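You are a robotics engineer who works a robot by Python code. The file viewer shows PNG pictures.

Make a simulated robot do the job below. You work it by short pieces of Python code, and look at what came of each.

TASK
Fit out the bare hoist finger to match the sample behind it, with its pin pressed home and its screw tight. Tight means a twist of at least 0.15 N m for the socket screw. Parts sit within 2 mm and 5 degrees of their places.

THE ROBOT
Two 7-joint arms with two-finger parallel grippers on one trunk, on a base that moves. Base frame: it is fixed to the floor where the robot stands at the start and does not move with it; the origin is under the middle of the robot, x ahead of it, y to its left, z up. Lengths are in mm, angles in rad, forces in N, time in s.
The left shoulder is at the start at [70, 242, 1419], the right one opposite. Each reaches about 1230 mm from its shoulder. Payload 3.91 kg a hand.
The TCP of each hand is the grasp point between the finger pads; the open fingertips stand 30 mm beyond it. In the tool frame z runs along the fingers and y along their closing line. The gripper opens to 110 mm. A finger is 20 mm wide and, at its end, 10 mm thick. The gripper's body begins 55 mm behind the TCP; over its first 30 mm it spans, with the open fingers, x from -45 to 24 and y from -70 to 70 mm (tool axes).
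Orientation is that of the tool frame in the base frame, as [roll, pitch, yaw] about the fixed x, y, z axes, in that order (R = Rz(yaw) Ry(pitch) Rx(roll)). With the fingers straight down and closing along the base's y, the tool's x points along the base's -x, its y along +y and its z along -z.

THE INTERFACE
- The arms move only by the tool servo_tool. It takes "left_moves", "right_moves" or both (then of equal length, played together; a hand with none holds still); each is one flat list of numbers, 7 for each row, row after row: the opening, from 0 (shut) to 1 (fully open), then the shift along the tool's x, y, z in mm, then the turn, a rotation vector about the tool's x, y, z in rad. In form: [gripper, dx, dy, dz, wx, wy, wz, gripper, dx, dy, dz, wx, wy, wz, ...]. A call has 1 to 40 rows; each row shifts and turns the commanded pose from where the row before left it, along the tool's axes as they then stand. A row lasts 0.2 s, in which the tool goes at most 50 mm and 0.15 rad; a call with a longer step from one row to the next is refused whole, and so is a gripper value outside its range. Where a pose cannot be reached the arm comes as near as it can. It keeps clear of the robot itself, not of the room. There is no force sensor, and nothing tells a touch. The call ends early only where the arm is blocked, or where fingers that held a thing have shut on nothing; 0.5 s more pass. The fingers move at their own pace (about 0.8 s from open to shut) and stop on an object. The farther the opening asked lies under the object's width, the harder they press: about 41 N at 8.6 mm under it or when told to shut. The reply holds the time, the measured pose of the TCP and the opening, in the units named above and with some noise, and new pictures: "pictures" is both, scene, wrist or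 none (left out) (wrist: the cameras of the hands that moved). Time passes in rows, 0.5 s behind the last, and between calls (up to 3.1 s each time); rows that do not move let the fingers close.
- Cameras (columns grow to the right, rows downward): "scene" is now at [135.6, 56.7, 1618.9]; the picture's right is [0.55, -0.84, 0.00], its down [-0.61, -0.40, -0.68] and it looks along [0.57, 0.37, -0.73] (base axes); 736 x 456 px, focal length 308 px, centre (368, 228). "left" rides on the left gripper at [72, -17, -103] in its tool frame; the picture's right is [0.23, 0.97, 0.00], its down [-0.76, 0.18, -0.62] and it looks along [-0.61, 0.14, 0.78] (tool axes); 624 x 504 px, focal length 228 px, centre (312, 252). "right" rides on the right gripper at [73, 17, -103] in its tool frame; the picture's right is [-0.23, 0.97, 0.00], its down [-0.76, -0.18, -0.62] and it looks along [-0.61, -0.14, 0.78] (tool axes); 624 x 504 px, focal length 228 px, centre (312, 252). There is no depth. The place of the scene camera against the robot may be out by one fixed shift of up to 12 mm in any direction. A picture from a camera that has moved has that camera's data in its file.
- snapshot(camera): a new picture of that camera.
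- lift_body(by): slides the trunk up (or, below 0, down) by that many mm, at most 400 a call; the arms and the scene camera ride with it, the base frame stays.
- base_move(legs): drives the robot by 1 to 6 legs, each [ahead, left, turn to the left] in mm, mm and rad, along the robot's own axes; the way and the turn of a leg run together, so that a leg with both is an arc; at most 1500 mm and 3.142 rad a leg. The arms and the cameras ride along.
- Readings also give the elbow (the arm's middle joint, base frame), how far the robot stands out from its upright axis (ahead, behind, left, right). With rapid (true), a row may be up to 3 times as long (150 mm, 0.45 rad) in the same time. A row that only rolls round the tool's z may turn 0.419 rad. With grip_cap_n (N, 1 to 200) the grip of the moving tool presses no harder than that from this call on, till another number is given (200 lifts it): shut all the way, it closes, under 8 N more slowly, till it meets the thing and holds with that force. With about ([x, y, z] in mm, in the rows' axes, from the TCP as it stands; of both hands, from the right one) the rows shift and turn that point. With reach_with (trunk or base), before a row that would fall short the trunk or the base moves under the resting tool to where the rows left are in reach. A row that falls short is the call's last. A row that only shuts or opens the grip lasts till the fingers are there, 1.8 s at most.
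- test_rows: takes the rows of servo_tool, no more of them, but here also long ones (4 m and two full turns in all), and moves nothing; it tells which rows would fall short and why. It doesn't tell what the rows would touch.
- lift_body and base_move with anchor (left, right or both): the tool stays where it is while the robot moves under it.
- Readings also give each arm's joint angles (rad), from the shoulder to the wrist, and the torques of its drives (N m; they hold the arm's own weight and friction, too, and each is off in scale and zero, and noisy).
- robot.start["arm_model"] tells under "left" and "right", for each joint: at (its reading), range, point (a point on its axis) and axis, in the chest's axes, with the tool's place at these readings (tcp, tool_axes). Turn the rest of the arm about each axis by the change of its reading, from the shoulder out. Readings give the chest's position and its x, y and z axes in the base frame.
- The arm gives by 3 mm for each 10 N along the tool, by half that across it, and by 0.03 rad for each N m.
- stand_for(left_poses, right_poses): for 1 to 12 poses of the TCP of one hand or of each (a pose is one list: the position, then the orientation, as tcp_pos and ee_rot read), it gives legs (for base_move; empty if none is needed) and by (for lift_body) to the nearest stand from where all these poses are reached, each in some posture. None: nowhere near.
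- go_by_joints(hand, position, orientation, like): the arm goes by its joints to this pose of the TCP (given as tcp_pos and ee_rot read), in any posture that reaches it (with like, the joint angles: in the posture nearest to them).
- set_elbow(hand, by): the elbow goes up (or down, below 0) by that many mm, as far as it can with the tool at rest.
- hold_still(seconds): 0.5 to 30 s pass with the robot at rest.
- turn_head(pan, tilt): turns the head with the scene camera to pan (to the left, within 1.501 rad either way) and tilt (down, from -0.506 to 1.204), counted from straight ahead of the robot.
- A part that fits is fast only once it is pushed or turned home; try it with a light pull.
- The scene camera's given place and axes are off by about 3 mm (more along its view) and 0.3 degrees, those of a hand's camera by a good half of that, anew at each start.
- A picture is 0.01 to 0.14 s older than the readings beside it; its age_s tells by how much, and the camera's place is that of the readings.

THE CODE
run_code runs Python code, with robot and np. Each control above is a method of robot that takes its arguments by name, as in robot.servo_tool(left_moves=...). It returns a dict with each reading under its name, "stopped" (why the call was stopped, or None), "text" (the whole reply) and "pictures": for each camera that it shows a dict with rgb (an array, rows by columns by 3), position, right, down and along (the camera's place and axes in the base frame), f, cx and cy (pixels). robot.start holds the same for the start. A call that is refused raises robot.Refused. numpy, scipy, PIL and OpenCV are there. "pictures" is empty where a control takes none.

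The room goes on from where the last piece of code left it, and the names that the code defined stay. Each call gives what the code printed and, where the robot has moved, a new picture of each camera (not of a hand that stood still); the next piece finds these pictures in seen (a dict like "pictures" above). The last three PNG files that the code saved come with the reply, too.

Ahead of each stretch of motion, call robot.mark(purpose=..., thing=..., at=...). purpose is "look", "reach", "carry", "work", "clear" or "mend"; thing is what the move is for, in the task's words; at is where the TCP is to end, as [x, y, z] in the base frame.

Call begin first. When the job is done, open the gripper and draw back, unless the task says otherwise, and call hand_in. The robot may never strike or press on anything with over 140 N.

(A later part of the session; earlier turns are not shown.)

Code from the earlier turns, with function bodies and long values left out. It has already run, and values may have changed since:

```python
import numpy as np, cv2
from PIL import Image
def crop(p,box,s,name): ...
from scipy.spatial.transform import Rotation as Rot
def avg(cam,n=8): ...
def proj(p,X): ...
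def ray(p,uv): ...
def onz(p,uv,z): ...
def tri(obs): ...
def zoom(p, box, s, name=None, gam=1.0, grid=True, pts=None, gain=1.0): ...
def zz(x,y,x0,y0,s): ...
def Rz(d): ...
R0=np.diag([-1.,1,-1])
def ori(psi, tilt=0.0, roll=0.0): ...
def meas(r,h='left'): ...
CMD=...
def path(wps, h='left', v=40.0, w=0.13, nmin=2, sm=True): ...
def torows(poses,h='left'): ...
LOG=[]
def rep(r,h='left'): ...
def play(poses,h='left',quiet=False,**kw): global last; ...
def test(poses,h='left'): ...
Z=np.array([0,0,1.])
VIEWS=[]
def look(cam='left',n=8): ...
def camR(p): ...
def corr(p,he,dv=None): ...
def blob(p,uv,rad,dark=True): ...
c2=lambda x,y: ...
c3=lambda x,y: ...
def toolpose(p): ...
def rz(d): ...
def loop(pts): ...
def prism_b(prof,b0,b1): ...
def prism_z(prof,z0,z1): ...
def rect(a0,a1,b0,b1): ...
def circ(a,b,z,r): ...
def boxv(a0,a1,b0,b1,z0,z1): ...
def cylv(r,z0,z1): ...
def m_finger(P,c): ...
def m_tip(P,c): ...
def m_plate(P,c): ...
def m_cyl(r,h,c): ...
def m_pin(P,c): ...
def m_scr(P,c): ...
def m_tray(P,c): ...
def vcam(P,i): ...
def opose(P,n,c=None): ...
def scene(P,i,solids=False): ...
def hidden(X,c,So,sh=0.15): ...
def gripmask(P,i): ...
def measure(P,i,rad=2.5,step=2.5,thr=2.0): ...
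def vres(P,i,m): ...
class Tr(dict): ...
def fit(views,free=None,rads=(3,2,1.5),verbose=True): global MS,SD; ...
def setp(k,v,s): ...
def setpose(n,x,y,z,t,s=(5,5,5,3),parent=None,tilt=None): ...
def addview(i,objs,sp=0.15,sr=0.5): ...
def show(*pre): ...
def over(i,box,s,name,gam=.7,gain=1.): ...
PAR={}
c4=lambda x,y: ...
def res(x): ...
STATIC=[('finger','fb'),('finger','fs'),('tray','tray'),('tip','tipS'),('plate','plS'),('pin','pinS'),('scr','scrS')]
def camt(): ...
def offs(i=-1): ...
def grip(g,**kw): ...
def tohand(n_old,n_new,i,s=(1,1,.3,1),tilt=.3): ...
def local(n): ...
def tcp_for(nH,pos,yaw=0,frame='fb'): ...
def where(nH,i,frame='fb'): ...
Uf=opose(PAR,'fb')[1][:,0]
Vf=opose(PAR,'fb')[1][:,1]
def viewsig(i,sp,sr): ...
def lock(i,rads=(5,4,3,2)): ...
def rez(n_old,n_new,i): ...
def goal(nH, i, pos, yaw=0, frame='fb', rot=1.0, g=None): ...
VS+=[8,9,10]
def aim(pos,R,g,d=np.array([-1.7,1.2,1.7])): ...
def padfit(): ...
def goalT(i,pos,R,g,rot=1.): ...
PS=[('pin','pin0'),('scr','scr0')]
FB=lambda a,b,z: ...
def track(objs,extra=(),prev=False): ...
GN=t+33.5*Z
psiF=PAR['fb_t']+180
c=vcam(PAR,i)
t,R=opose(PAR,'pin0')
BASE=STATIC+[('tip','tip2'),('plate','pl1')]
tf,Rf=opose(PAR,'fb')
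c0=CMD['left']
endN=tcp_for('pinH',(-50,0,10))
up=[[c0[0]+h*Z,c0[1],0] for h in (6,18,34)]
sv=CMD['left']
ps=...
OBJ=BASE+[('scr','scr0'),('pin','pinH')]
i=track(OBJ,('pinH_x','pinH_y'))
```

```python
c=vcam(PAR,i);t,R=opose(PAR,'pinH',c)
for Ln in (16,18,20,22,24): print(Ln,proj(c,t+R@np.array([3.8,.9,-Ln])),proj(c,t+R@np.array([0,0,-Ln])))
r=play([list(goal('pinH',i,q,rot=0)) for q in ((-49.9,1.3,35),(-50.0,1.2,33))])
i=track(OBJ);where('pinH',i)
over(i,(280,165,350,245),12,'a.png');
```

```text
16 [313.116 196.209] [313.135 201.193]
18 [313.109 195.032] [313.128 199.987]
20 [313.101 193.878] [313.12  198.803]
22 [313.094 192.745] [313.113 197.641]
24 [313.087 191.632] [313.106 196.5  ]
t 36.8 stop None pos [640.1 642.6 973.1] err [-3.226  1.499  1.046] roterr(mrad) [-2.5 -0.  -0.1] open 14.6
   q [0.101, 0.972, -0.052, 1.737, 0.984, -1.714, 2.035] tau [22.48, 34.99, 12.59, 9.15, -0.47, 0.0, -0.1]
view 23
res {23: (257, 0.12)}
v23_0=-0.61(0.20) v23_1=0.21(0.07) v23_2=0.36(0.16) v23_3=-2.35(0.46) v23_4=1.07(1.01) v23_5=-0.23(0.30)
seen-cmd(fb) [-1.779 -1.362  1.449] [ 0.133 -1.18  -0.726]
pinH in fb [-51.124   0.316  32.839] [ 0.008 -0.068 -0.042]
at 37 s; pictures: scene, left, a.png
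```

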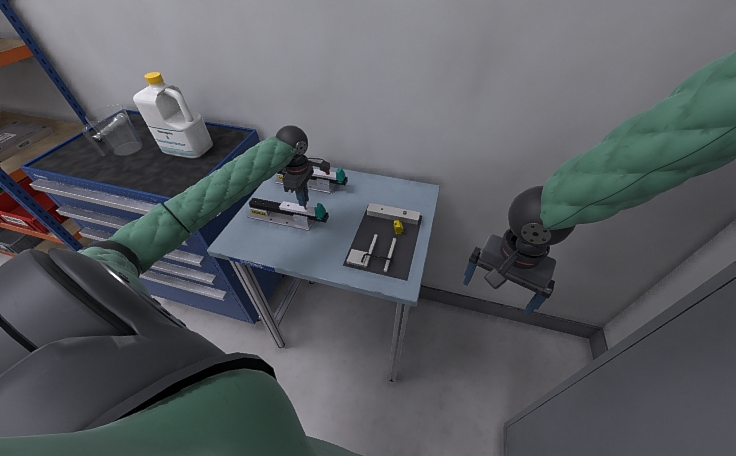

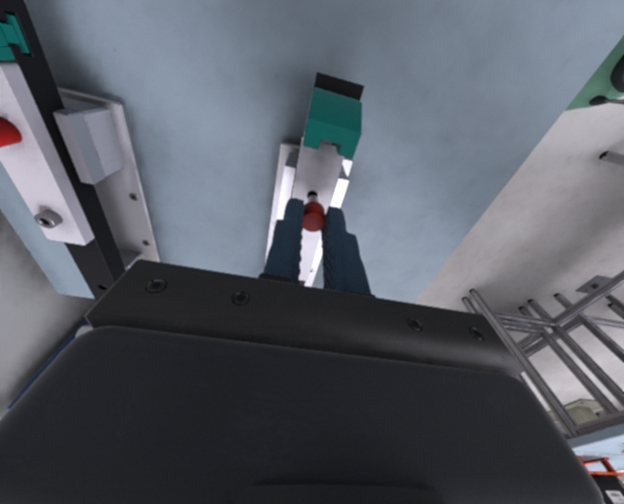

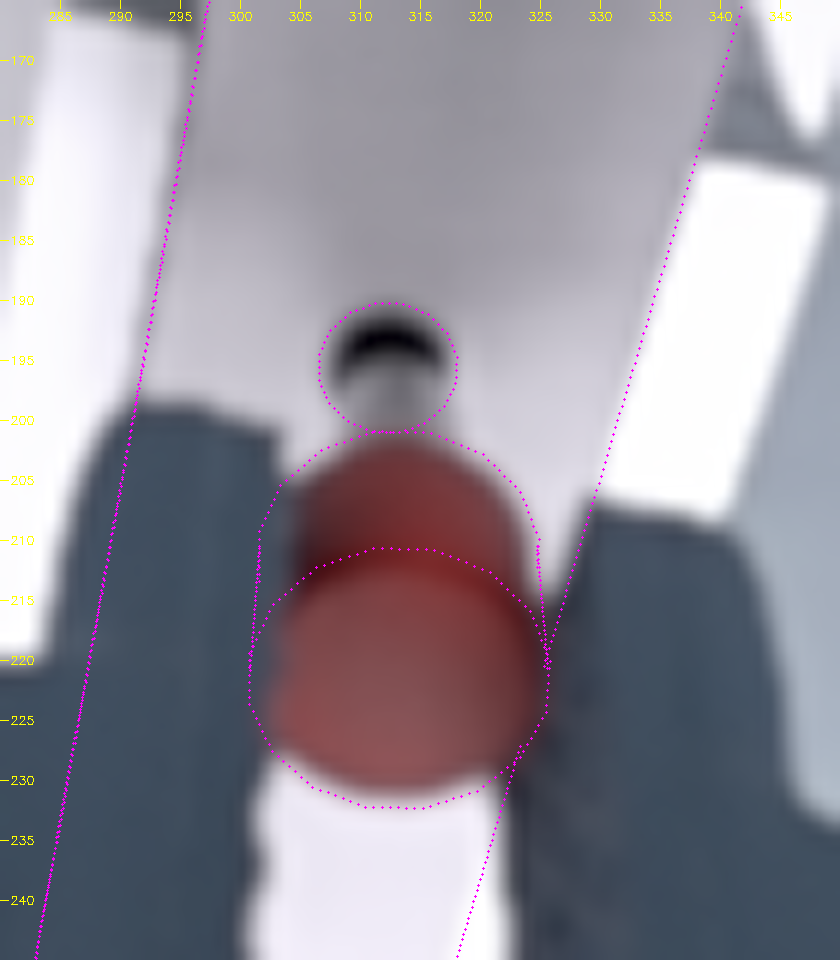

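```python
r=play([list(goal('pinH',i,q,rot=0)) for q in ((-50.2,1.0,31.5),(-50.2,1.0,29.5),(-50.2,1.0,27.5))])
setpose('pl2',PAR['pl1_x'],PAR['pl1_y'],0,PAR['pl1_t'],s=(1,1,.03,1),parent='fb')
setpose('tip3',PAR['tip2_x'],PAR['tip2_y'],PAR['tip2_z'],PAR['tip2_t'],s=(.3,.7,.05,1),parent='fb')
BASE=STATIC+[('tip','tip3'),('plate','pl2')];OBJ=BASE+[('scr','scr0'),('pin','pinH')]
i=track(OBJ,('pl2','tip3'));where('pinH',i)
over(i,(280,165,350,245),12,'a.png');
```

```text
t 37.7 stop None pos [643.6 641.5 967.8] err [-0.653  1.079  1.084] roterr(mrad) [-3.1  1.9 -0.1] open 14.6
   q [0.103, 0.969, -0.058, 1.73, 0.979, -1.709, 2.032] tau [23.39, 35.46, 12.34, 9.22, -0.5, 0.07, -0.04]
view 24
res {24: (249, 0.12)}
v24_0=0.05(0.26) v24_1=0.18(0.25) v24_2=0.96(0.18) v24_3=0.37(0.68) v24_4=1.17(1.21) v24_5=-0.24(0.72)
pl2_x=-50.12(0.21) pl2_y=1.07(0.11) pl2_z=-0.00(0.03) pl2_t=0.14(0.13)
tip3_x=0.14(0.20) tip3_y=0.62(0.10) tip3_z=-11.24(0.05) tip3_t=-0.66(0.23)
seen-cmd(fb) [-1.623 -1.119  2.124] [-1.118 -0.886 -0.414]
pinH in fb [-50.054   1.2    28.175] [-0.064 -0.051 -0.024]
at 38 s; pictures: scene, left, a.png
```

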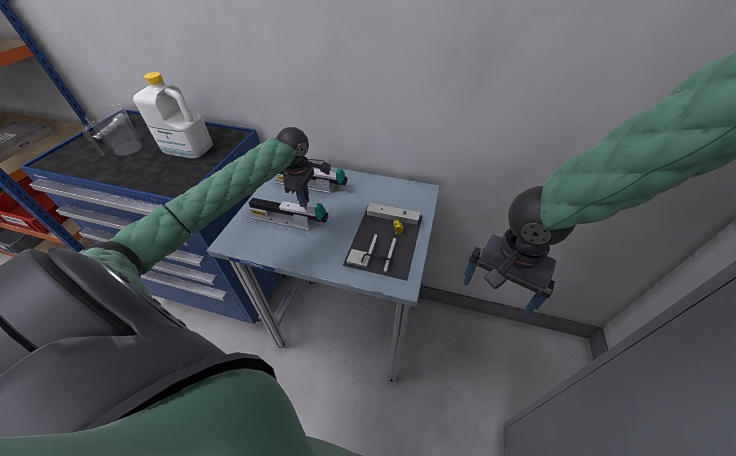

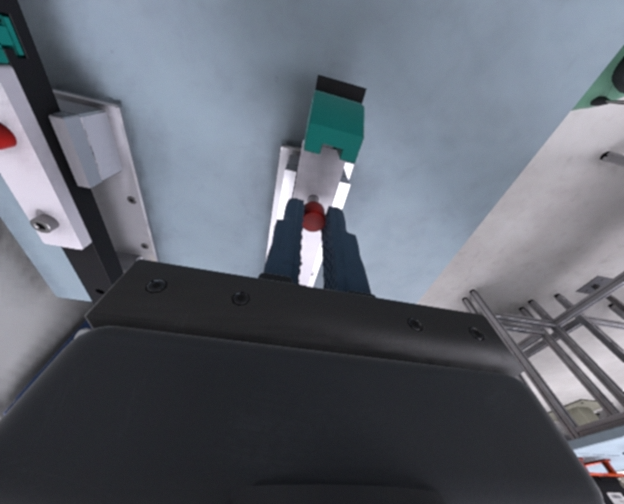

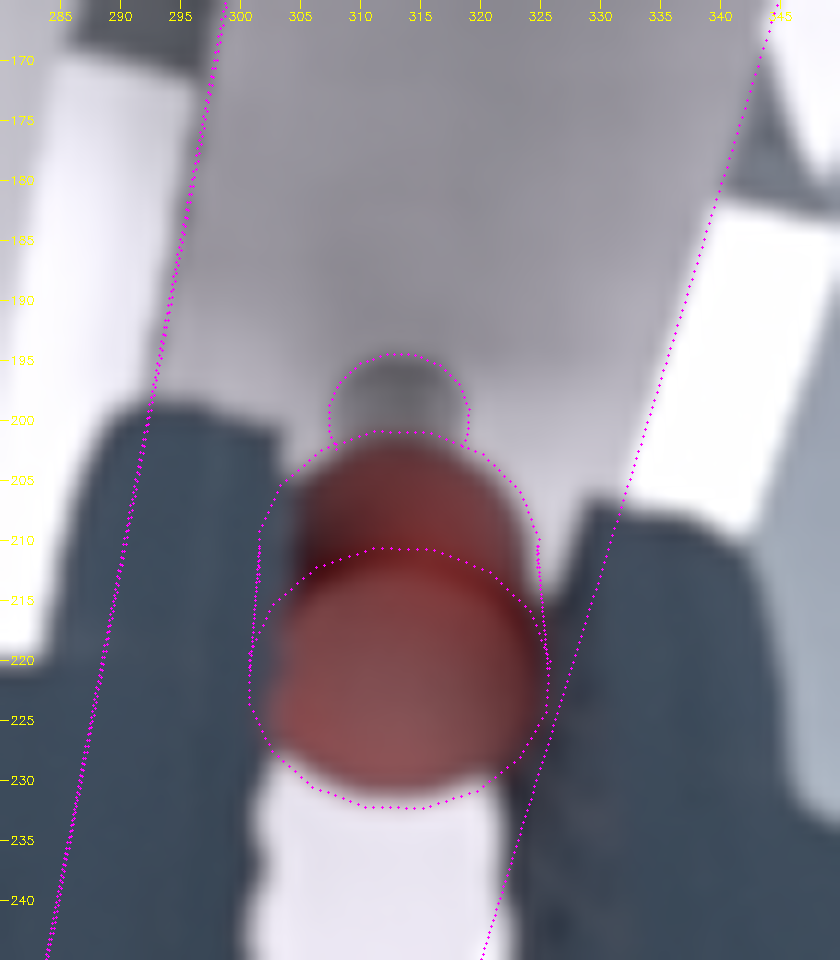

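```python
robot.mark(purpose='work',thing='pin',at=endN[0].round().tolist())
r=play([list(goal('pinH',i,q,rot=0)) for q in ((-50.05,1.0,25.5),(-50,0.3,23.5),(-50,-0.1,22))])
i=track(OBJ,('pl2','tip3'));where('pinH',i)
```

```text
t 38.6 stop None pos [640.1 640.6 963.3] err [-2.928  0.616  2.759] roterr(mrad) [ 1.3 -2.2 -1.1] open 14.6
   q [0.094, 0.965, -0.056, 1.728, 0.974, -1.7, 2.03] tau [20.48, 33.35, 10.78, 9.32, -0.29, -0.16, -0.1]
view 25
res {25: (227, 0.13)}
v25_0=-0.46(0.25) v25_1=-0.15(0.27) v25_2=0.72(0.19) v25_3=0.36(0.71) v25_4=0.97(1.21) v25_5=-1.21(0.74)
pl2_x=-50.49(0.23) pl2_y=0.25(0.12) pl2_z=-0.00(0.03) pl2_t=-0.20(0.12)
tip3_x=0.17(0.22) tip3_y=0.62(0.09) tip3_z=-11.24(0.05) tip3_t=-0.65(0.21)
seen-cmd(fb) [-2.324 -1.02   3.356] [ 0.978 -0.462  0.024]
pinH in fb [-50.716   0.072  23.232] [ 0.056 -0.026  0.001]
at 39 s; pictures: scene, left
```

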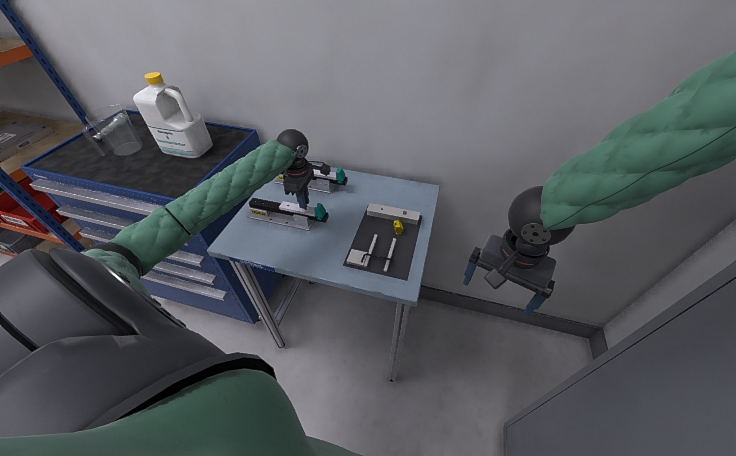

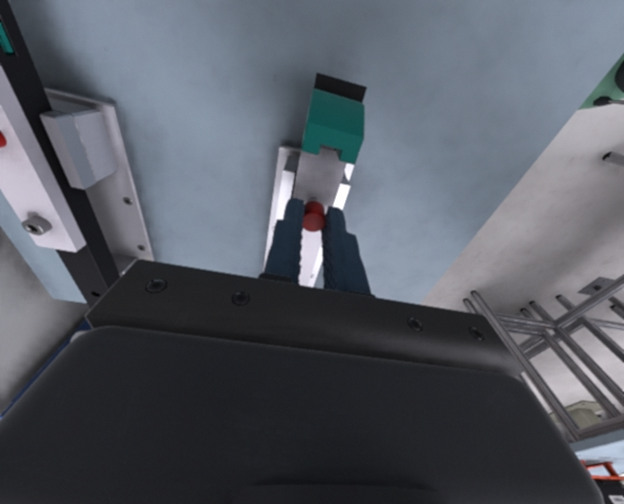

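```python
AM=robot.start['arm_model']['left']
def fk(q):
    R=np.eye(3);t=np.zeros(3);ax=[];pt=[]
    for j in range(7):
        a=np.array(AM['axis'][j]);p=np.array(AM['point'][j]);ax.append(R@a);pt.append(R@p+t)
        Q=Rot.from_rotvec(a/np.linalg.norm(a)*(q[j]-AM['at'][j])).as_matrix();t=t+R@(p-Q@p);R=R@Q
    return R@np.array(AM['tcp'])+t,R@np.array(AM['tool_axes']).T,np.array(ax),np.array(pt)
def force(r,ref):
    p,R,ax,pt=fk(r['left_joint angles']);p=p+R[:,2]*45;J=np.cross(ax,p-pt)/1000
    d=np.array(r['left_joint torques'])-ref;w=1/np.array([.8,.6,.5,.25,.1,.1,.05])
    return -np.linalg.lstsq(J*w[:,None],d*w,rcond=None)[0]
ref=np.mean([l[2]['left_joint torques'] for l in LOG[-4:-1]],0);print('F',Rf.T@force(last,ref))
r=play([list(goal('pinH',i,q,rot=0)) for q in ((-50.0,0,23.8),(-50,0,22),(-50,0,20))])
i=track(OBJ,('pl2','tip3'));where('pinH',i);print('F',Rf.T@force(last,ref))
over(i,(280,165,350,245),12,'a.png');
```

```text
F [-0.996  1.198  2.002]
t 39.6 stop None pos [639.9 640.1 961.1] err [-3.272  0.821  3.791] roterr(mrad) [ 5.8  3.5 -0.1] open 14.6
   q [0.098, 0.963, -0.063, 1.726, 0.967, -1.7, 2.032] tau [21.74, 32.12, 10.08, 9.27, 0.33, 0.09, -0.11]
view 26
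res {26: (220, 0.1)}
v26_0=-0.49(0.24) v26_1=0.44(0.28) v26_2=0.99(0.18) v26_3=0.88(0.72) v26_4=1.68(1.23) v26_5=-0.58(0.76)
pl2_x=-50.42(0.24) pl2_y=0.28(0.12) pl2_z=0.00(0.03) pl2_t=-0.15(0.13)
tip3_x=0.09(0.23) tip3_y=0.60(0.08) tip3_z=-11.24(0.05) tip3_t=-0.69(0.19)
seen-cmd(fb) [-2.779 -0.978  4.183] [ 1.143  4.062 -0.016]
pinH in fb [-50.612   0.048  20.825] [ 0.066  0.233 -0.001]
F [-3.104  1.025  3.319]
at 40 s; pictures: scene, a.png
```

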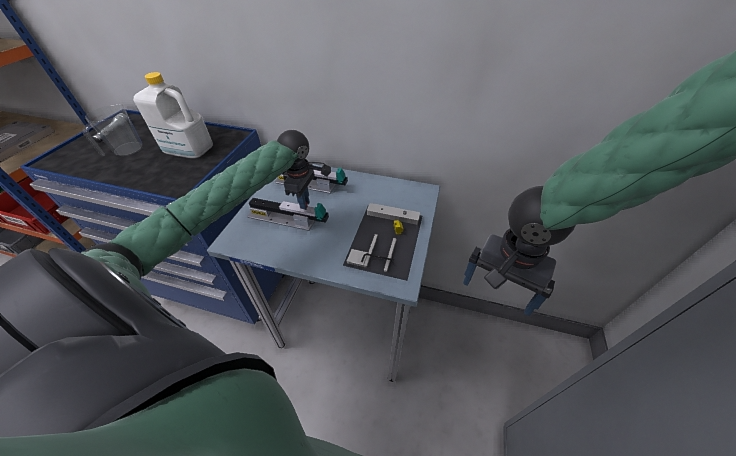

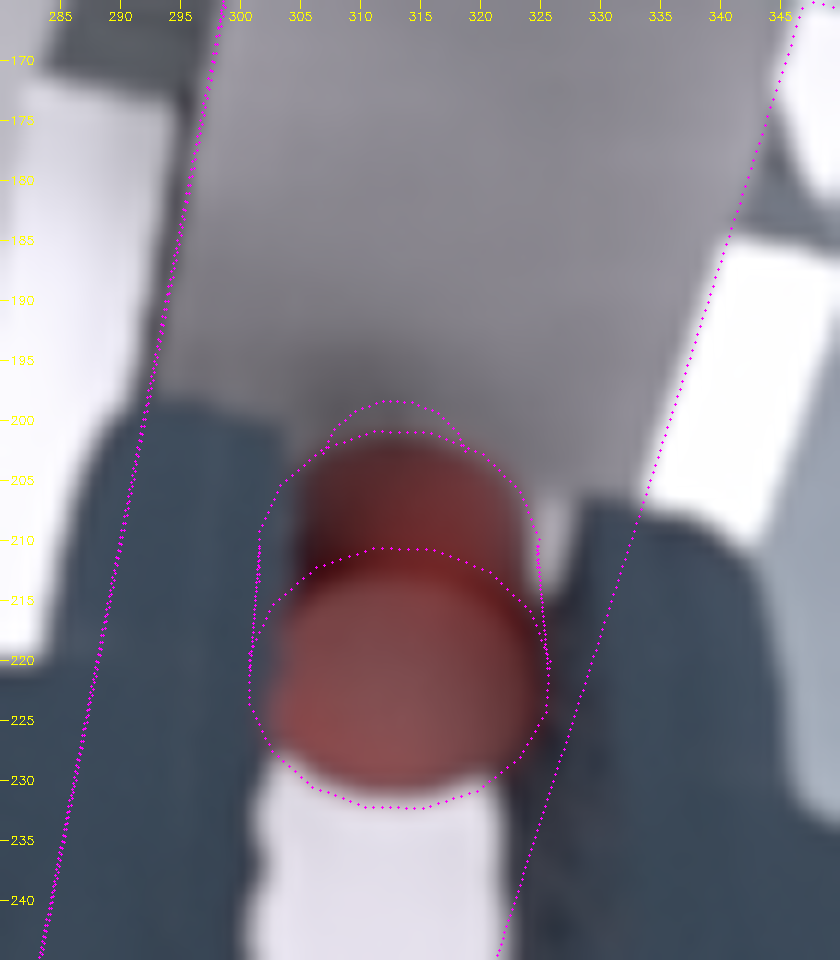

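```python
c0=CMD['left']
r=play([[c0[0]-0.7*Uf-h*Z,c0[1],0] for h in (2,5,8,10.8)])
i=track(OBJ,('pl2','tip3'));where('pinH',i);print('F',Rf.T@force(last,ref))
over(i,(280,165,350,245),12,'a.png');
```

```text
t 40.8 stop None pos [641.4 640.5 951.4] err [-1.565  0.553  4.891] roterr(mrad) [ 1.3 -2.2  0.9] open 14.6
   q [0.093, 0.956, -0.065, 1.716, 0.963, -1.684, 2.023] tau [18.17, 31.18, 8.51, 7.08, -0.26, -0.07, -0.07]
view 27
res {27: (250, 0.1)}
v27_0=-1.19(0.22) v27_1=-0.24(0.12) v27_2=0.74(0.18) v27_3=0.32(0.70) v27_4=1.33(1.24) v27_5=-2.38(0.31)
pl2_x=-50.60(0.10) pl2_y=0.31(0.11) pl2_z=0.00(0.03) pl2_t=-0.27(0.15)
tip3_x=0.04(0.06) tip3_y=0.64(0.08) tip3_z=-11.24(0.05) tip3_t=-0.63(0.18)
seen-cmd(fb) [-2.24  -1.015  6.051] [1.237 0.228 0.096]
pinH in fb [-50.639   0.014  11.895] [0.071 0.013 0.006]
F [-0.82   0.532  8.259]
at 41 s; pictures: scene, left, a.png
```

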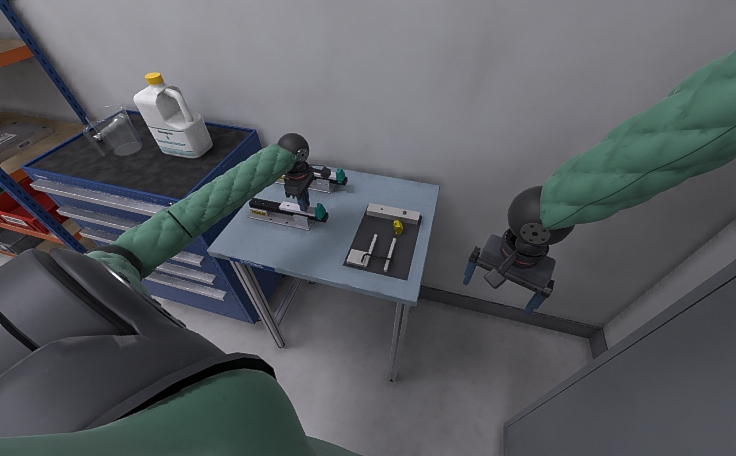

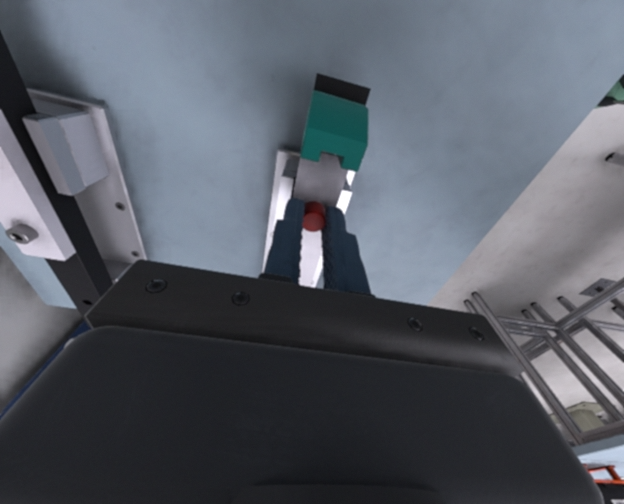

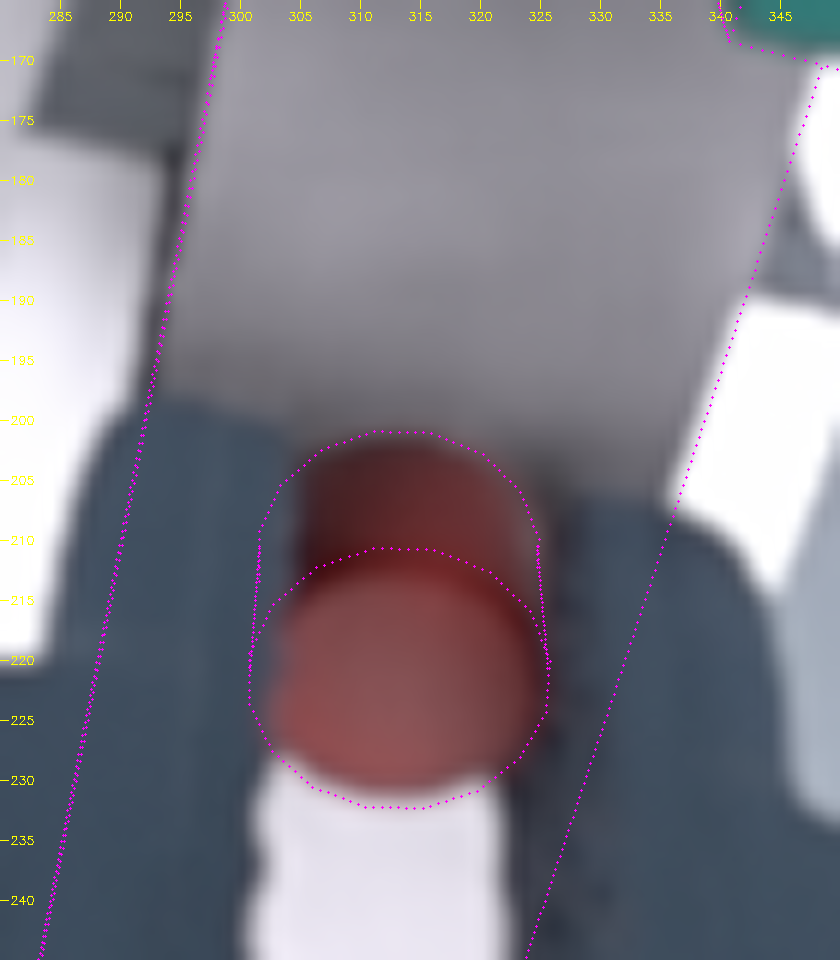

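```python
c0=CMD['left']
r=play([[c0[0]-h*Z,c0[1],0] for h in (2.5,5,7.5,7.5)])
i=track(OBJ,('pl2','tip3'));where('pinH',i);print('F',Rf.T@force(last,ref))
over(i,(280,165,350,245),12,'a.png');
```

```text
t 41.6 stop None pos [641.5 641.  951. ] err [-1.465  1.053 11.991] roterr(mrad) [ 3.5 -2.6  1.9] open 14.6
   q [0.094, 0.955, -0.068, 1.709, 0.96, -1.681, 2.021] tau [13.18, 27.97, 4.55, 4.28, -0.49, 0.17, -0.1]
view 28
res {28: (203, 0.12)}
v28_0=-0.17(0.23) v28_1=0.18(0.27) v28_2=0.24(0.17) v28_3=-0.16(0.79) v28_4=1.35(1.26) v28_5=-0.87(0.77)
pl2_x=-50.51(0.24) pl2_y=0.23(0.12) pl2_z=0.00(0.03) pl2_t=-0.20(0.15)
tip3_x=0.13(0.23) tip3_y=0.68(0.08) tip3_z=-11.25(0.05) tip3_t=-0.58(0.18)
seen-cmd(fb) [-2.085 -1.153 11.474] [2.441 0.79  0.201]
pinH in fb [-50.505  -0.081   9.818] [0.14  0.045 0.011]
F [-0.441 -0.882 17.655]
at 42 s; pictures: scene, a.png
```

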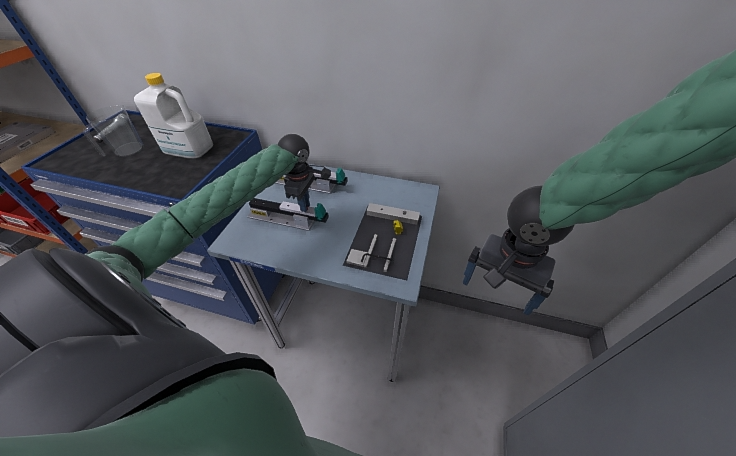

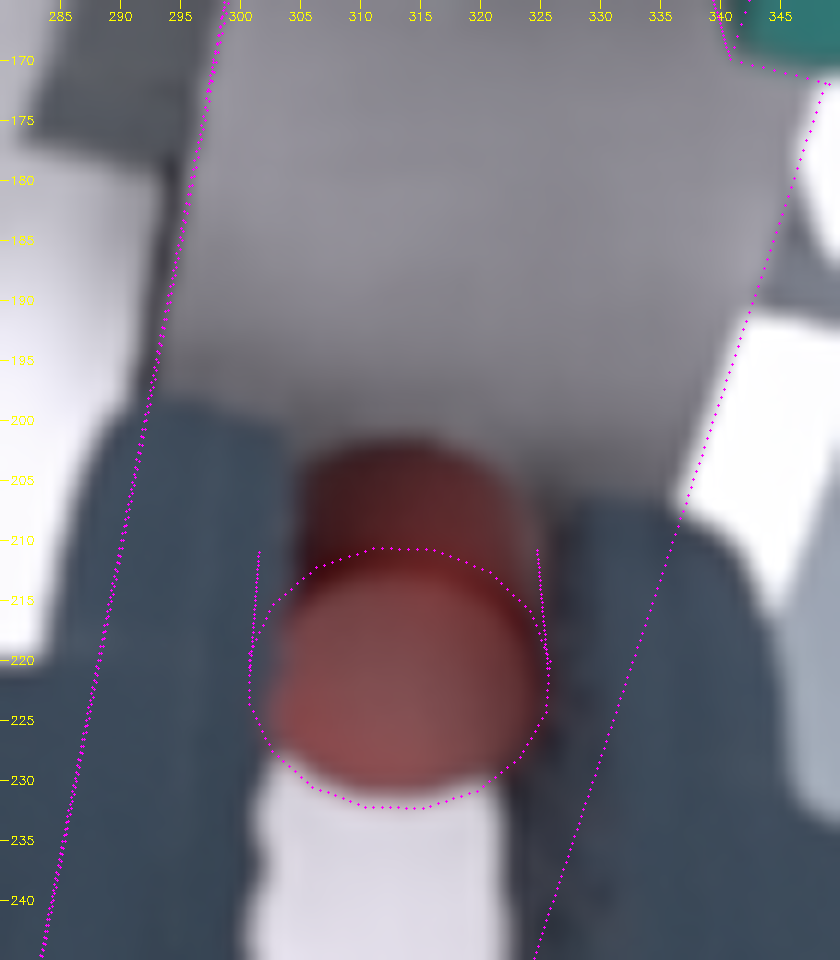

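```python
c0=CMD['left']
r=play([[c0[0]-h*Z,c0[1],0] for h in (2.5,5)])
i=track(OBJ,('pl2','tip3'));where('pinH',i);print('F',Rf.T@force(last,ref))
r=play([[c0[0]+h*Z,c0[1],0] for h in (1,7,10.5,12)])
i=track(OBJ,('pl2','tip3'));where('pinH',i);print('F',Rf.T@force(last,ref))
over(i,(280,165,350,245),12,'a.png');
```

```text
t 42.4 stop None pos [640.4 640.6 947.7] err [-2.565  0.653 13.691] roterr(mrad) [-0.6 -2.8  0.9] open 14.6
   q [0.094, 0.949, -0.07, 1.702, 0.958, -1.677, 2.014] tau [9.46, 26.39, 2.1, 1.71, -0.97, 0.37, -0.1]
view 29
res {29: (220, 0.1)}
v29_0=-0.89(0.21) v29_1=0.89(0.12) v29_2=1.18(0.16) v29_3=0.50(0.74) v29_4=2.13(1.23) v29_5=-0.41(0.32)
pl2_x=-50.84(0.25) pl2_y=0.21(0.11) pl2_z=0.00(0.03) pl2_t=-0.31(0.15)
tip3_x=0.10(0.07) tip3_y=0.66(0.07) tip3_z=-11.25(0.05) tip3_t=-0.70(0.17)
seen-cmd(fb) [-2.109 -1.133 12.965] [ 0.642 -1.697 -0.32 ]
pinH in fb [-50.442  -0.124   6.31 ] [ 0.037 -0.097 -0.018]
F [ 0.913 -2.512 24.562]
t 43.5 stop None pos [640.5 641.1 951. ] err [-2.465  1.153 -0.009] roterr(mrad) [ 1.3 -2.2  0.9] open 14.6
   q [0.087, 0.956, -0.061, 1.721, 0.96, -1.686, 2.026] tau [27.04, 38.38, 15.6, 11.43, -0.27, -0.2, -0.11]
view 30
res {30: (183, 0.14)}
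v30_0=-0.19(0.23) v30_1=-0.13(0.27) v30_2=-0.13(0.17) v30_3=-0.74(0.79) v30_4=2.91(1.24) v30_5=1.98(0.77)
pl2_x=-50.55(0.39) pl2_y=0.30(0.12) pl2_z=0.00(0.03) pl2_t=-0.33(0.15)
tip3_x=-0.01(0.23) tip3_y=0.69(0.08) tip3_z=-11.25(0.05) tip3_t=-0.76(0.19)
seen-cmd(fb) [-2.096 -1.128 -0.51 ] [-0.554  1.338  1.007]
pinH in fb [-50.535  -0.16    9.834] [-0.032  0.077  0.058]
F [-0.317  1.263 -8.037]
at 44 s; pictures: scene, a.png
```

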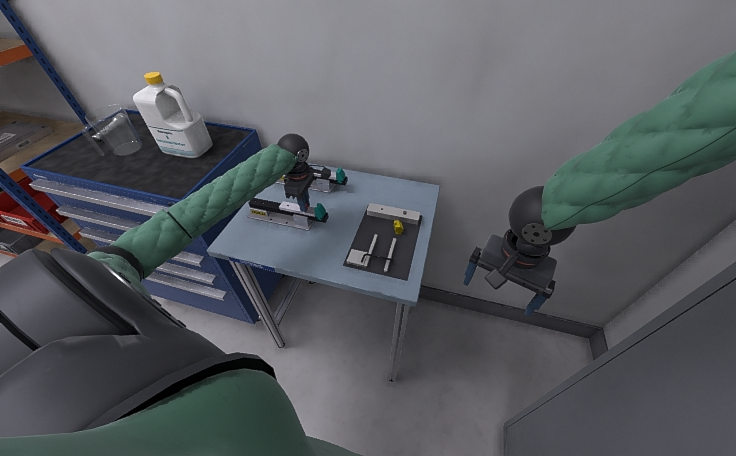

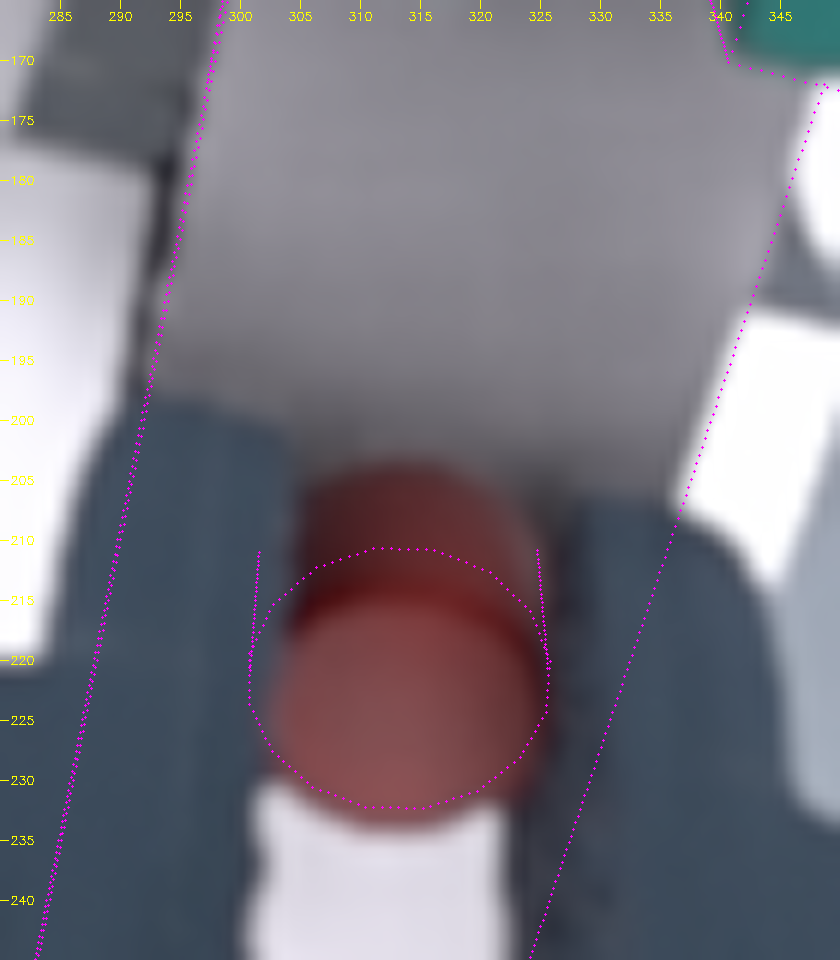

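```python
for j in (27,28,29,30):
    n='pinH%d'%j
    setpose(n,PAR['pinH_x'],PAR['pinH_y'],PAR['pinH_z']+(3 if j>28 else 0),PAR['pinH_t'],s=(.05,.3,3,0),parent='hand')
    VIEWS[j]['objs']=BASE+[('scr','scr0'),('pin',n)]
    fit([j],free=lambda k:k.startswith((n,)),rads=(3,2,1.5,1.2));show(n);where(n,j)
Image.fromarray(np.hstack([over(j,(290,190,340,245),9,None) for j in (28,29,30)])).save('a.png')
```

```text
res {27: (253, 0.11)}
pinH27_x=-0.50(0.05) pinH27_y=0.04(0.19) pinH27_z=-34.81(0.21) pinH27_t=-179.76(0.00)
pinH27 in fb [-50.637   0.03   11.885] [0.076 0.035 0.006]
res {28: (188, 0.19)}
pinH28_x=-0.50(0.05) pinH28_y=-0.01(0.20) pinH28_z=-34.80(0.24) pinH28_t=-179.76(0.00)
pinH28 in fb [-50.505  -0.013   9.825] [0.145 0.067 0.012]
res {29: (224, 0.15)}
pinH29_x=-0.50(0.05) pinH29_y=-0.00(0.21) pinH29_z=-31.59(0.23) pinH29_t=-179.76(0.00)
pinH29 in fb [-50.447  -0.07    9.518] [ 0.042 -0.075 -0.018]
res {30: (192, 0.14)}
pinH30_x=-0.50(0.05) pinH30_y=-0.01(0.18) pinH30_z=-31.67(0.21) pinH30_t=-179.76(0.00)
pinH30 in fb [-50.526  -0.097  12.961] [-0.027  0.099  0.058]
at 44 s; pictures: a.png
```

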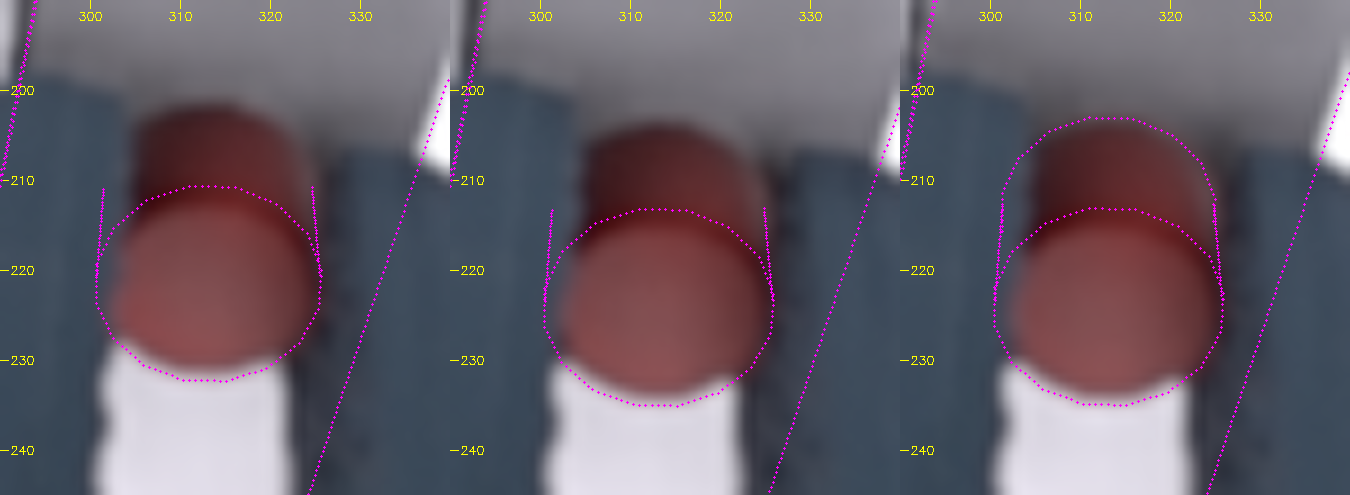

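```python
OBJ=BASE+[('scr','scr0'),('pin','pinH30')]
robot.mark(purpose='mend',thing='pin',at=(endN[0]-3*Z).round().tolist())
c0=CMD['left']
r=play([[c0[0]-h*Z,c0[1],0] for h in (5,10,14,17)])
i=track(OBJ,('pinH30_z',));where('pinH30',i);print('F',Rf.T@force(last,ref))
dz=(vcam(PAR,i)['tp']-CMD['left'][0])[2];c0=CMD['left'];print(dz)
robot.mark(purpose='work',thing='pin',at=(endN[0]-3*Z).round().tolist())
r=play([[c0[0]+h*Z,c0[1],0] for h in (dz*.45,dz-2.5,dz-0.6)])
i=track(OBJ,('pinH30_z',));where('pinH30',i);print('F',Rf.T@force(last,ref))
```

```text
t 44.6 stop None pos [640.8 641.3 945.9] err [-2.165  1.353 11.891] roterr(mrad) [-1.2 -0.9  0.9] open 14.6
   q [0.094, 0.948, -0.066, 1.7, 0.958, -1.679, 2.012] tau [12.39, 28.98, 4.24, 1.52, -1.73, 0.83, -0.06]
view 31
res {31: (181, 0.11)}
v31_0=0.72(0.18) v31_1=0.79(0.08) v31_2=-0.20(0.16) v31_3=-0.05(0.71) v31_4=1.53(1.14) v31_5=1.03(0.35)
pinH30_z=-31.55(0.22)
seen-cmd(fb) [-2.246 -1.007 12.586] [-1.943 -0.937  0.441]
pinH30 in fb [-50.604  -0.02    9.179] [-0.106 -0.032  0.025]
F [ 2.922 -5.62  21.975]
12.58646397992311
t 45.6 stop None pos [641.3 641.6 946. ] err [-1.665  1.653  0.004] roterr(mrad) [-2.8  0.9 -0.1] open 14.6
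   q [0.089, 0.951, -0.063, 1.712, 0.958, -1.684, 2.019] tau [24.33, 37.5, 13.95, 10.0, -0.68, -0.09, 0.02]
view 32
res {32: (184, 0.14)}
v32_0=-1.55(0.19) v32_1=-0.13(0.08) v32_2=0.09(0.16) v32_3=0.38(0.71) v32_4=1.81(1.18) v32_5=-0.01(0.35)
pinH30_z=-31.56(0.22)
seen-cmd(fb) [-2.129 -1.026  1.029] [-2.493 -1.776  0.294]
pinH30 in fb [-50.461  -0.056   9.603] [-0.138 -0.08   0.017]
F [ 0.77   0.175 -3.876]
at 46 s; pictures: scene, left
```

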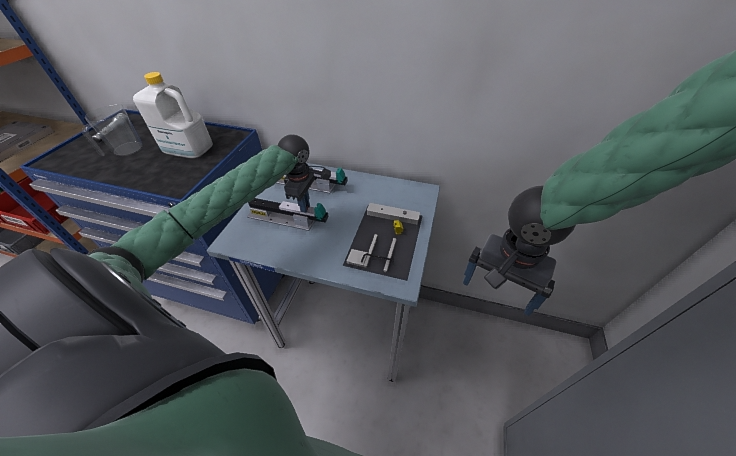

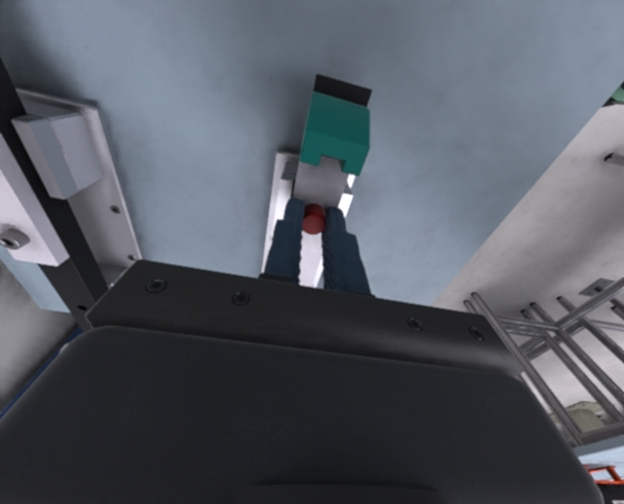

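```python
c0=CMD['left'];p0=c0[0]-1.5*Z
robot.mark(purpose='clear',thing='pin',at=(p0+45*Z+8*Vf).round().tolist())
r=play([[p0,c0[1],0],[p0,c0[1],.27]]+[[p0+h*Z+b*Vf,c0[1],.27] for h,b in ((10,0),(28,0),(45,6))])
setpose('pin1',-50,0,10,0,s=(.1,.1,2,0),parent='fb')
BASE=STATIC+[('tip','tip3'),('plate','pl2'),('pin','pin1')];OBJ=BASE+[('scr','scr0')]
i=track(OBJ,('pl2','tip3','pin1'));VS.append(i);viewsig(i,.6,1.5);show('pinS')
over(i,(270,70,400,270),6,'b.png')
t,R=opose(PAR,'scr0');GS=t+32.5*Z
robot.mark(purpose='reach',thing='socket screw',at=GS.round().tolist())
r=play(path([aim(FB(40,45,88),ori(psiF),.27),aim(GS+50*Z-25*Uf-8*Vf,ori(psiF),.27),aim(GS+15*Z,ori(psiF),.27)]))
i=track(OBJ);VS.append(i);viewsig(i,.6,1.5)
fit(VS,rads=(1.5,1.2));show('he','N_','S_','scr0','B_h','pl2','tip3','pin1','pinS')
c=vcam(PAR,i);t,R=opose(PAR,'scr0');print('tcp in scr',R.T@(c['tp']-t),np.degrees(Rot.from_matrix(R.T@c['tR']@R0@rz(180)).as_rotvec()))
over(i,(250,90,410,270),7,'a.png');
```

```text
t 47.3 stop None pos [646.2 643.5 990.1] err [-2.496  1.777  0.604] roterr(mrad) [-2.8  0.9 -0.1] open 29.5
   q [0.122, 0.972, -0.044, 1.74, 0.99, -1.745, 2.033] tau [23.06, 35.05, 12.23, 8.92, -0.36, -0.17, -0.06]
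view 33
res {33: (311, 0.12)}
v33_0=0.06(0.23) v33_1=-0.37(0.20) v33_2=0.49(0.16) v33_3=-1.01(0.71) v33_4=2.94(0.94) v33_5=-0.21(0.59)
pl2_x=-50.51(0.16) pl2_y=0.35(0.11) pl2_z=-0.00(0.03) pl2_t=-0.19(0.11)
tip3_x=-0.04(0.15) tip3_y=0.63(0.10) tip3_z=-11.24(0.05) tip3_t=-0.48(0.25)
pin1_x=-49.98(0.10) pin1_y=-0.01(0.08) pin1_z=10.41(0.43) pin1_t=0.00(0.00)
seen-cmd(fb) [-1.43  -2.104  1.418] [-1.789 -1.864 -0.119]
pinS_x=0.00(0.03) pinS_y=-0.00(0.03) pinS_z=10.02(0.08) pinS_t=0.00(0.00)
t 49.9 stop None pos [839.7 375.6 922.5] err [-1.447  1.253  0.803] roterr(mrad) [ 3.9 -2.5  3.7] open 29.5
   q [0.572, 0.545, -0.45, 1.463, 0.689, -1.782, 2.203] tau [42.09, 15.08, 7.89, 12.27, -0.53, 0.0, -0.06]
view 34
res {34: (200, 0.18)}
v34_0=-0.16(0.12) v34_1=0.84(0.18) v34_2=0.35(0.20) v34_3=2.75(1.17) v34_4=-1.11(0.74) v34_5=-0.41(0.36)
seen-cmd(fb) [-2.889 -1.032  1.66 ] [3.677 2.372 4.24 ]
res {0: (405, 0.08), 2: (535, 0.14), 3: (651, 0.08), 4: (373, 0.1), 5: (406, 0.12), 6: (397, 0.12), 7: (188, 0.1), 8: (194, 0.12), 9: (217, 0.13), 10: (261, 0.15), 11: (260, 0.13), 12: (312, 0.08), 13: (293, 0.08), 14: (204, 0.15), 15: (266, 0.12), 19: (319, 0.11), 20: (234, 0.14), 33: (309, 0.13), 34: (196, 0.15)}
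he0=-0.63(0.13) he1=-0.61(0.16) he2=-0.78(0.19) he3=3.45(0.45) he4=-1.17(0.71) he5=-1.63(0.80)
N_r=7.87(0.02) N_h=13.37(0.07)
S_r=6.58(0.03) S_h=7.30(0.11)
scr0_x=140.11(0.07) scr0_y=-29.97(0.06) scr0_z=22.72(0.12) scr0_t=0.00(0.00)
B_h=22.85(0.07)
pl2_x=-50.49(0.17) pl2_y=0.37(0.11) pl2_z=-0.01(0.03) pl2_t=-0.20(0.11)
tip3_x=-0.03(0.15) tip3_y=0.62(0.11) tip3_z=-11.24(0.05) tip3_t=-0.48(0.26)
pin1_x=-49.98(0.10) pin1_y=-0.01(0.08) pin1_z=10.35(0.43) pin1_t=0.00(0.00)
pinS_x=0.00(0.03) pinS_y=-0.00(0.03) pinS_z=10.01(0.07) pinS_t=0.00(0.00)
tcp in scr [-1.312  0.202 47.329] [0.172 0.112 0.224]
at 50 s; pictures: scene, left, b.png, a.png
```

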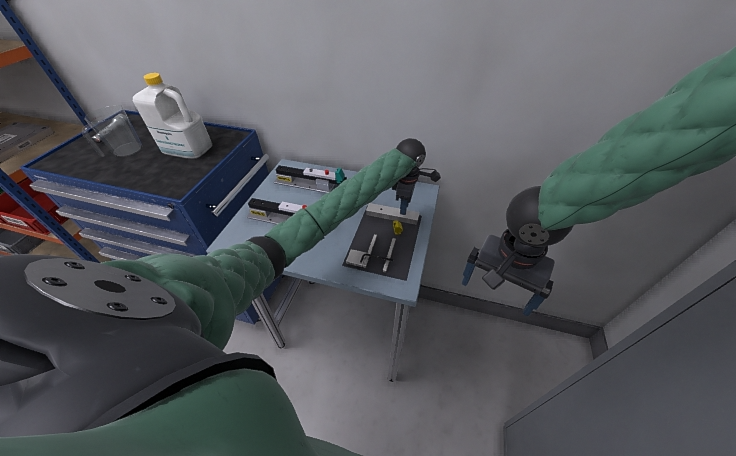

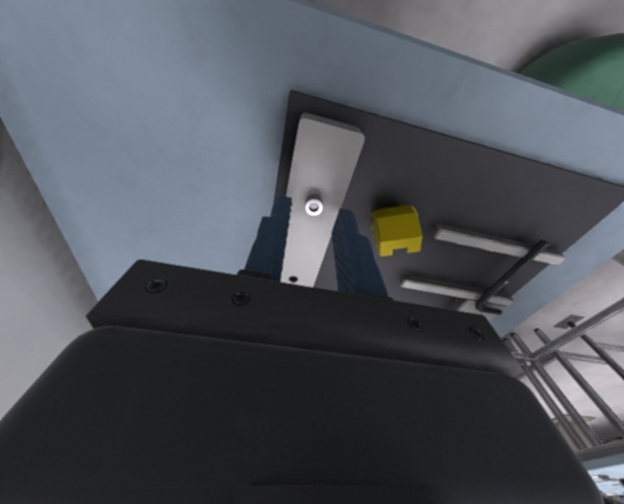

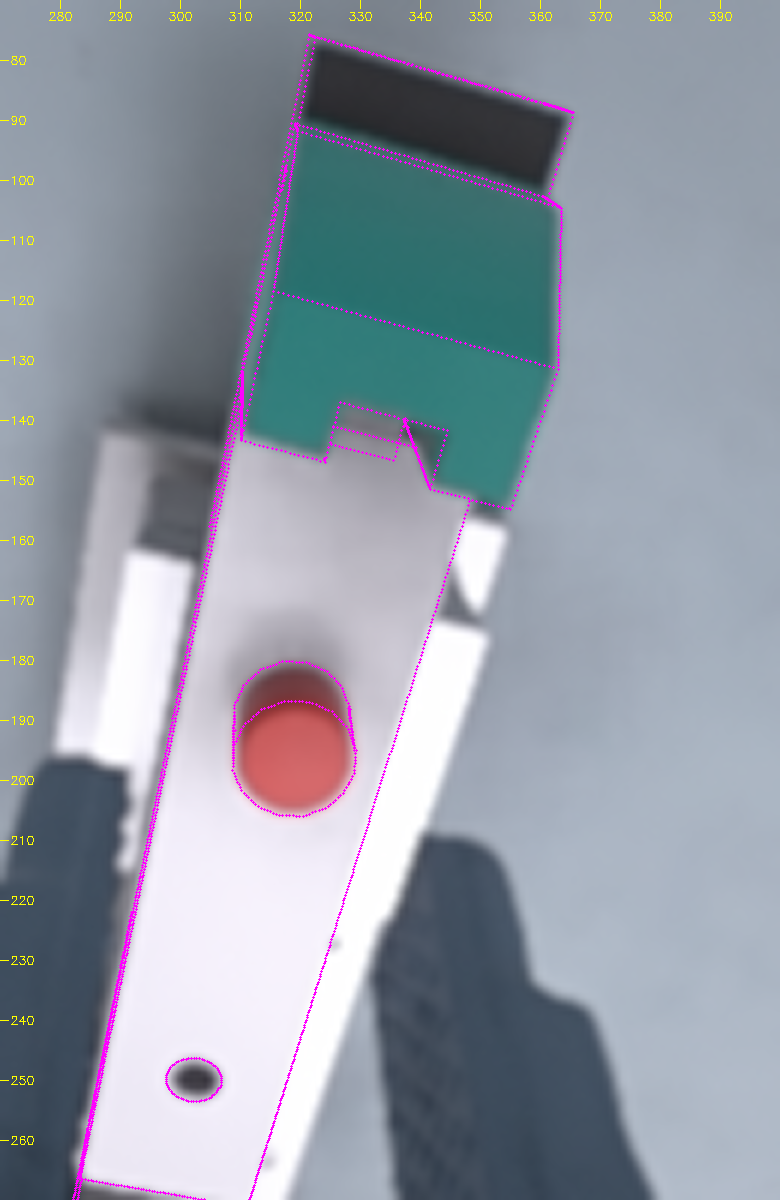

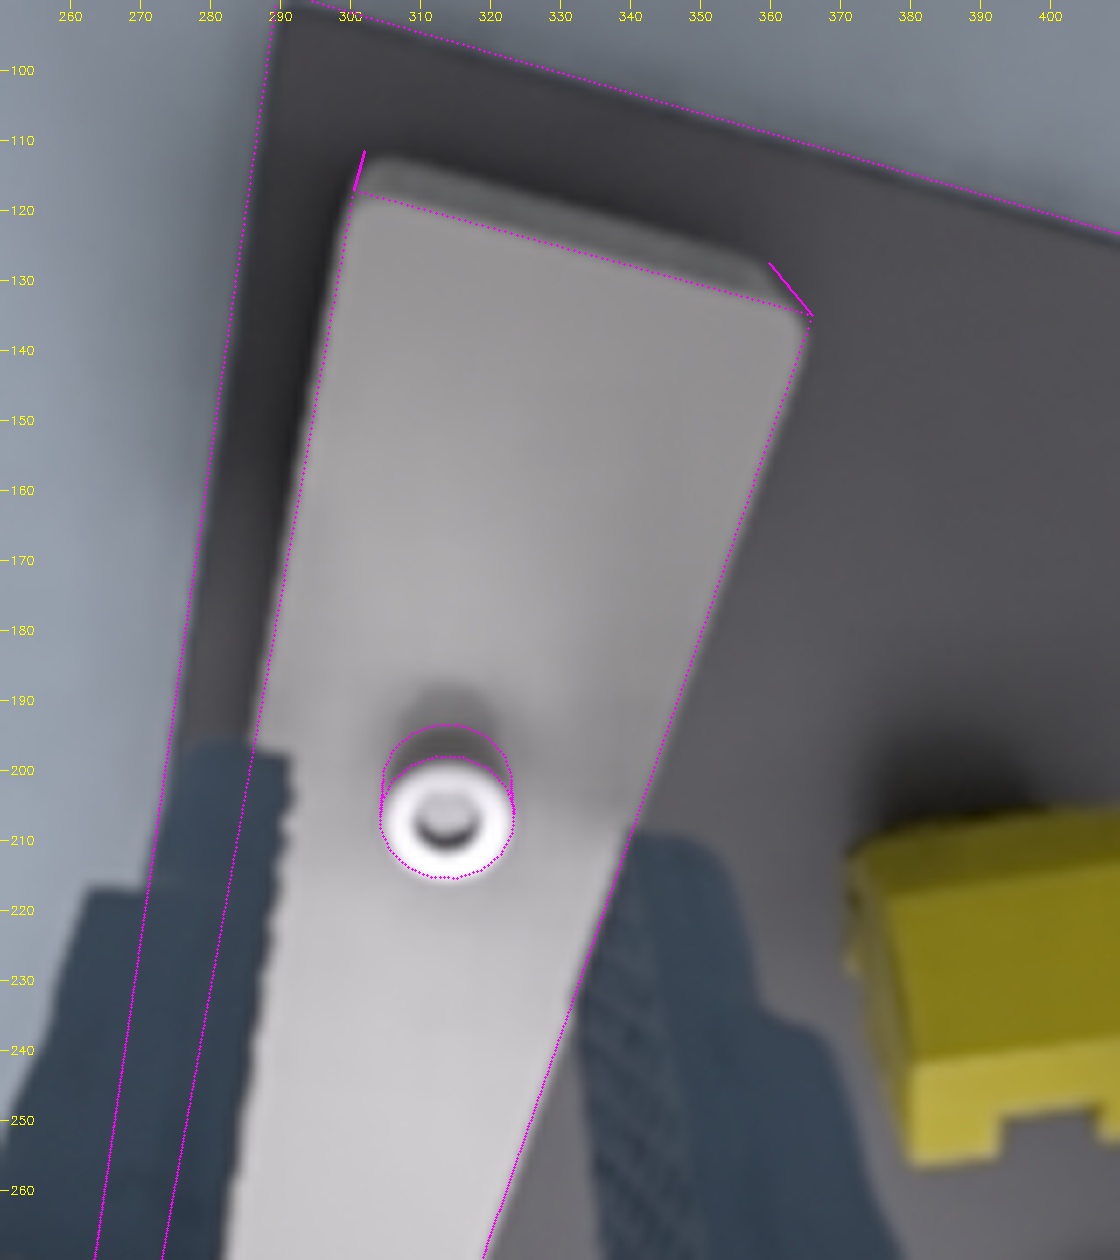

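```python
t,R=opose(PAR,'scr0')
ps=path([goalT(34,t+R@np.array([-0.3,0,32.5]),ori(psiF),.2,rot=0.6)],v=8)
r=play(ps+[[ps[-1][0],ps[-1][1],0]])
setpose('scr0b',140.1,-30,PAR['scr0_z'],0,s=(1,1,.1,0),parent='tray')
i=track(BASE+[('scr','scr0b')],extra=('scr0b',))
tohand('scr0b','scrH',i,s=(.3,.3,.2,0),tilt=1.)
over(i,(270,170,370,260),12,'a.png');
```

```text
t 51.4 stop None pos [841.5 374.3 908.3] err [0.253 0.986 1.43 ] roterr(mrad) [ 2.4 -0.5  1.4] open 11.3
   q [0.571, 0.543, -0.466, 1.442, 0.695, -1.758, 2.197] tau [41.59, 15.04, 8.0, 12.46, -0.44, 0.01, -0.04]
view 35
res {35: (177, 0.14)}
v35_0=-0.21(0.12) v35_1=0.17(0.17) v35_2=-0.04(0.20) v35_3=-0.82(1.17) v35_4=0.95(0.75) v35_5=-0.24(0.36)
scr0b_x=140.04(0.19) scr0b_y=-28.87(0.22) scr0b_z=22.72(0.10) scr0b_t=0.00(0.00)
seen-cmd(fb) [-1.979 -0.673  1.471] [0.549 0.688 1.235]
scrH_x=0.63(0.00) scrH_y=-0.74(0.00) scrH_z=-32.58(0.00) scrH_t=-179.89(0.00) scrH_rx=0.07(0.00) scrH_ry=0.03(0.00)
at 51 s; pictures: scene, left, a.png
```

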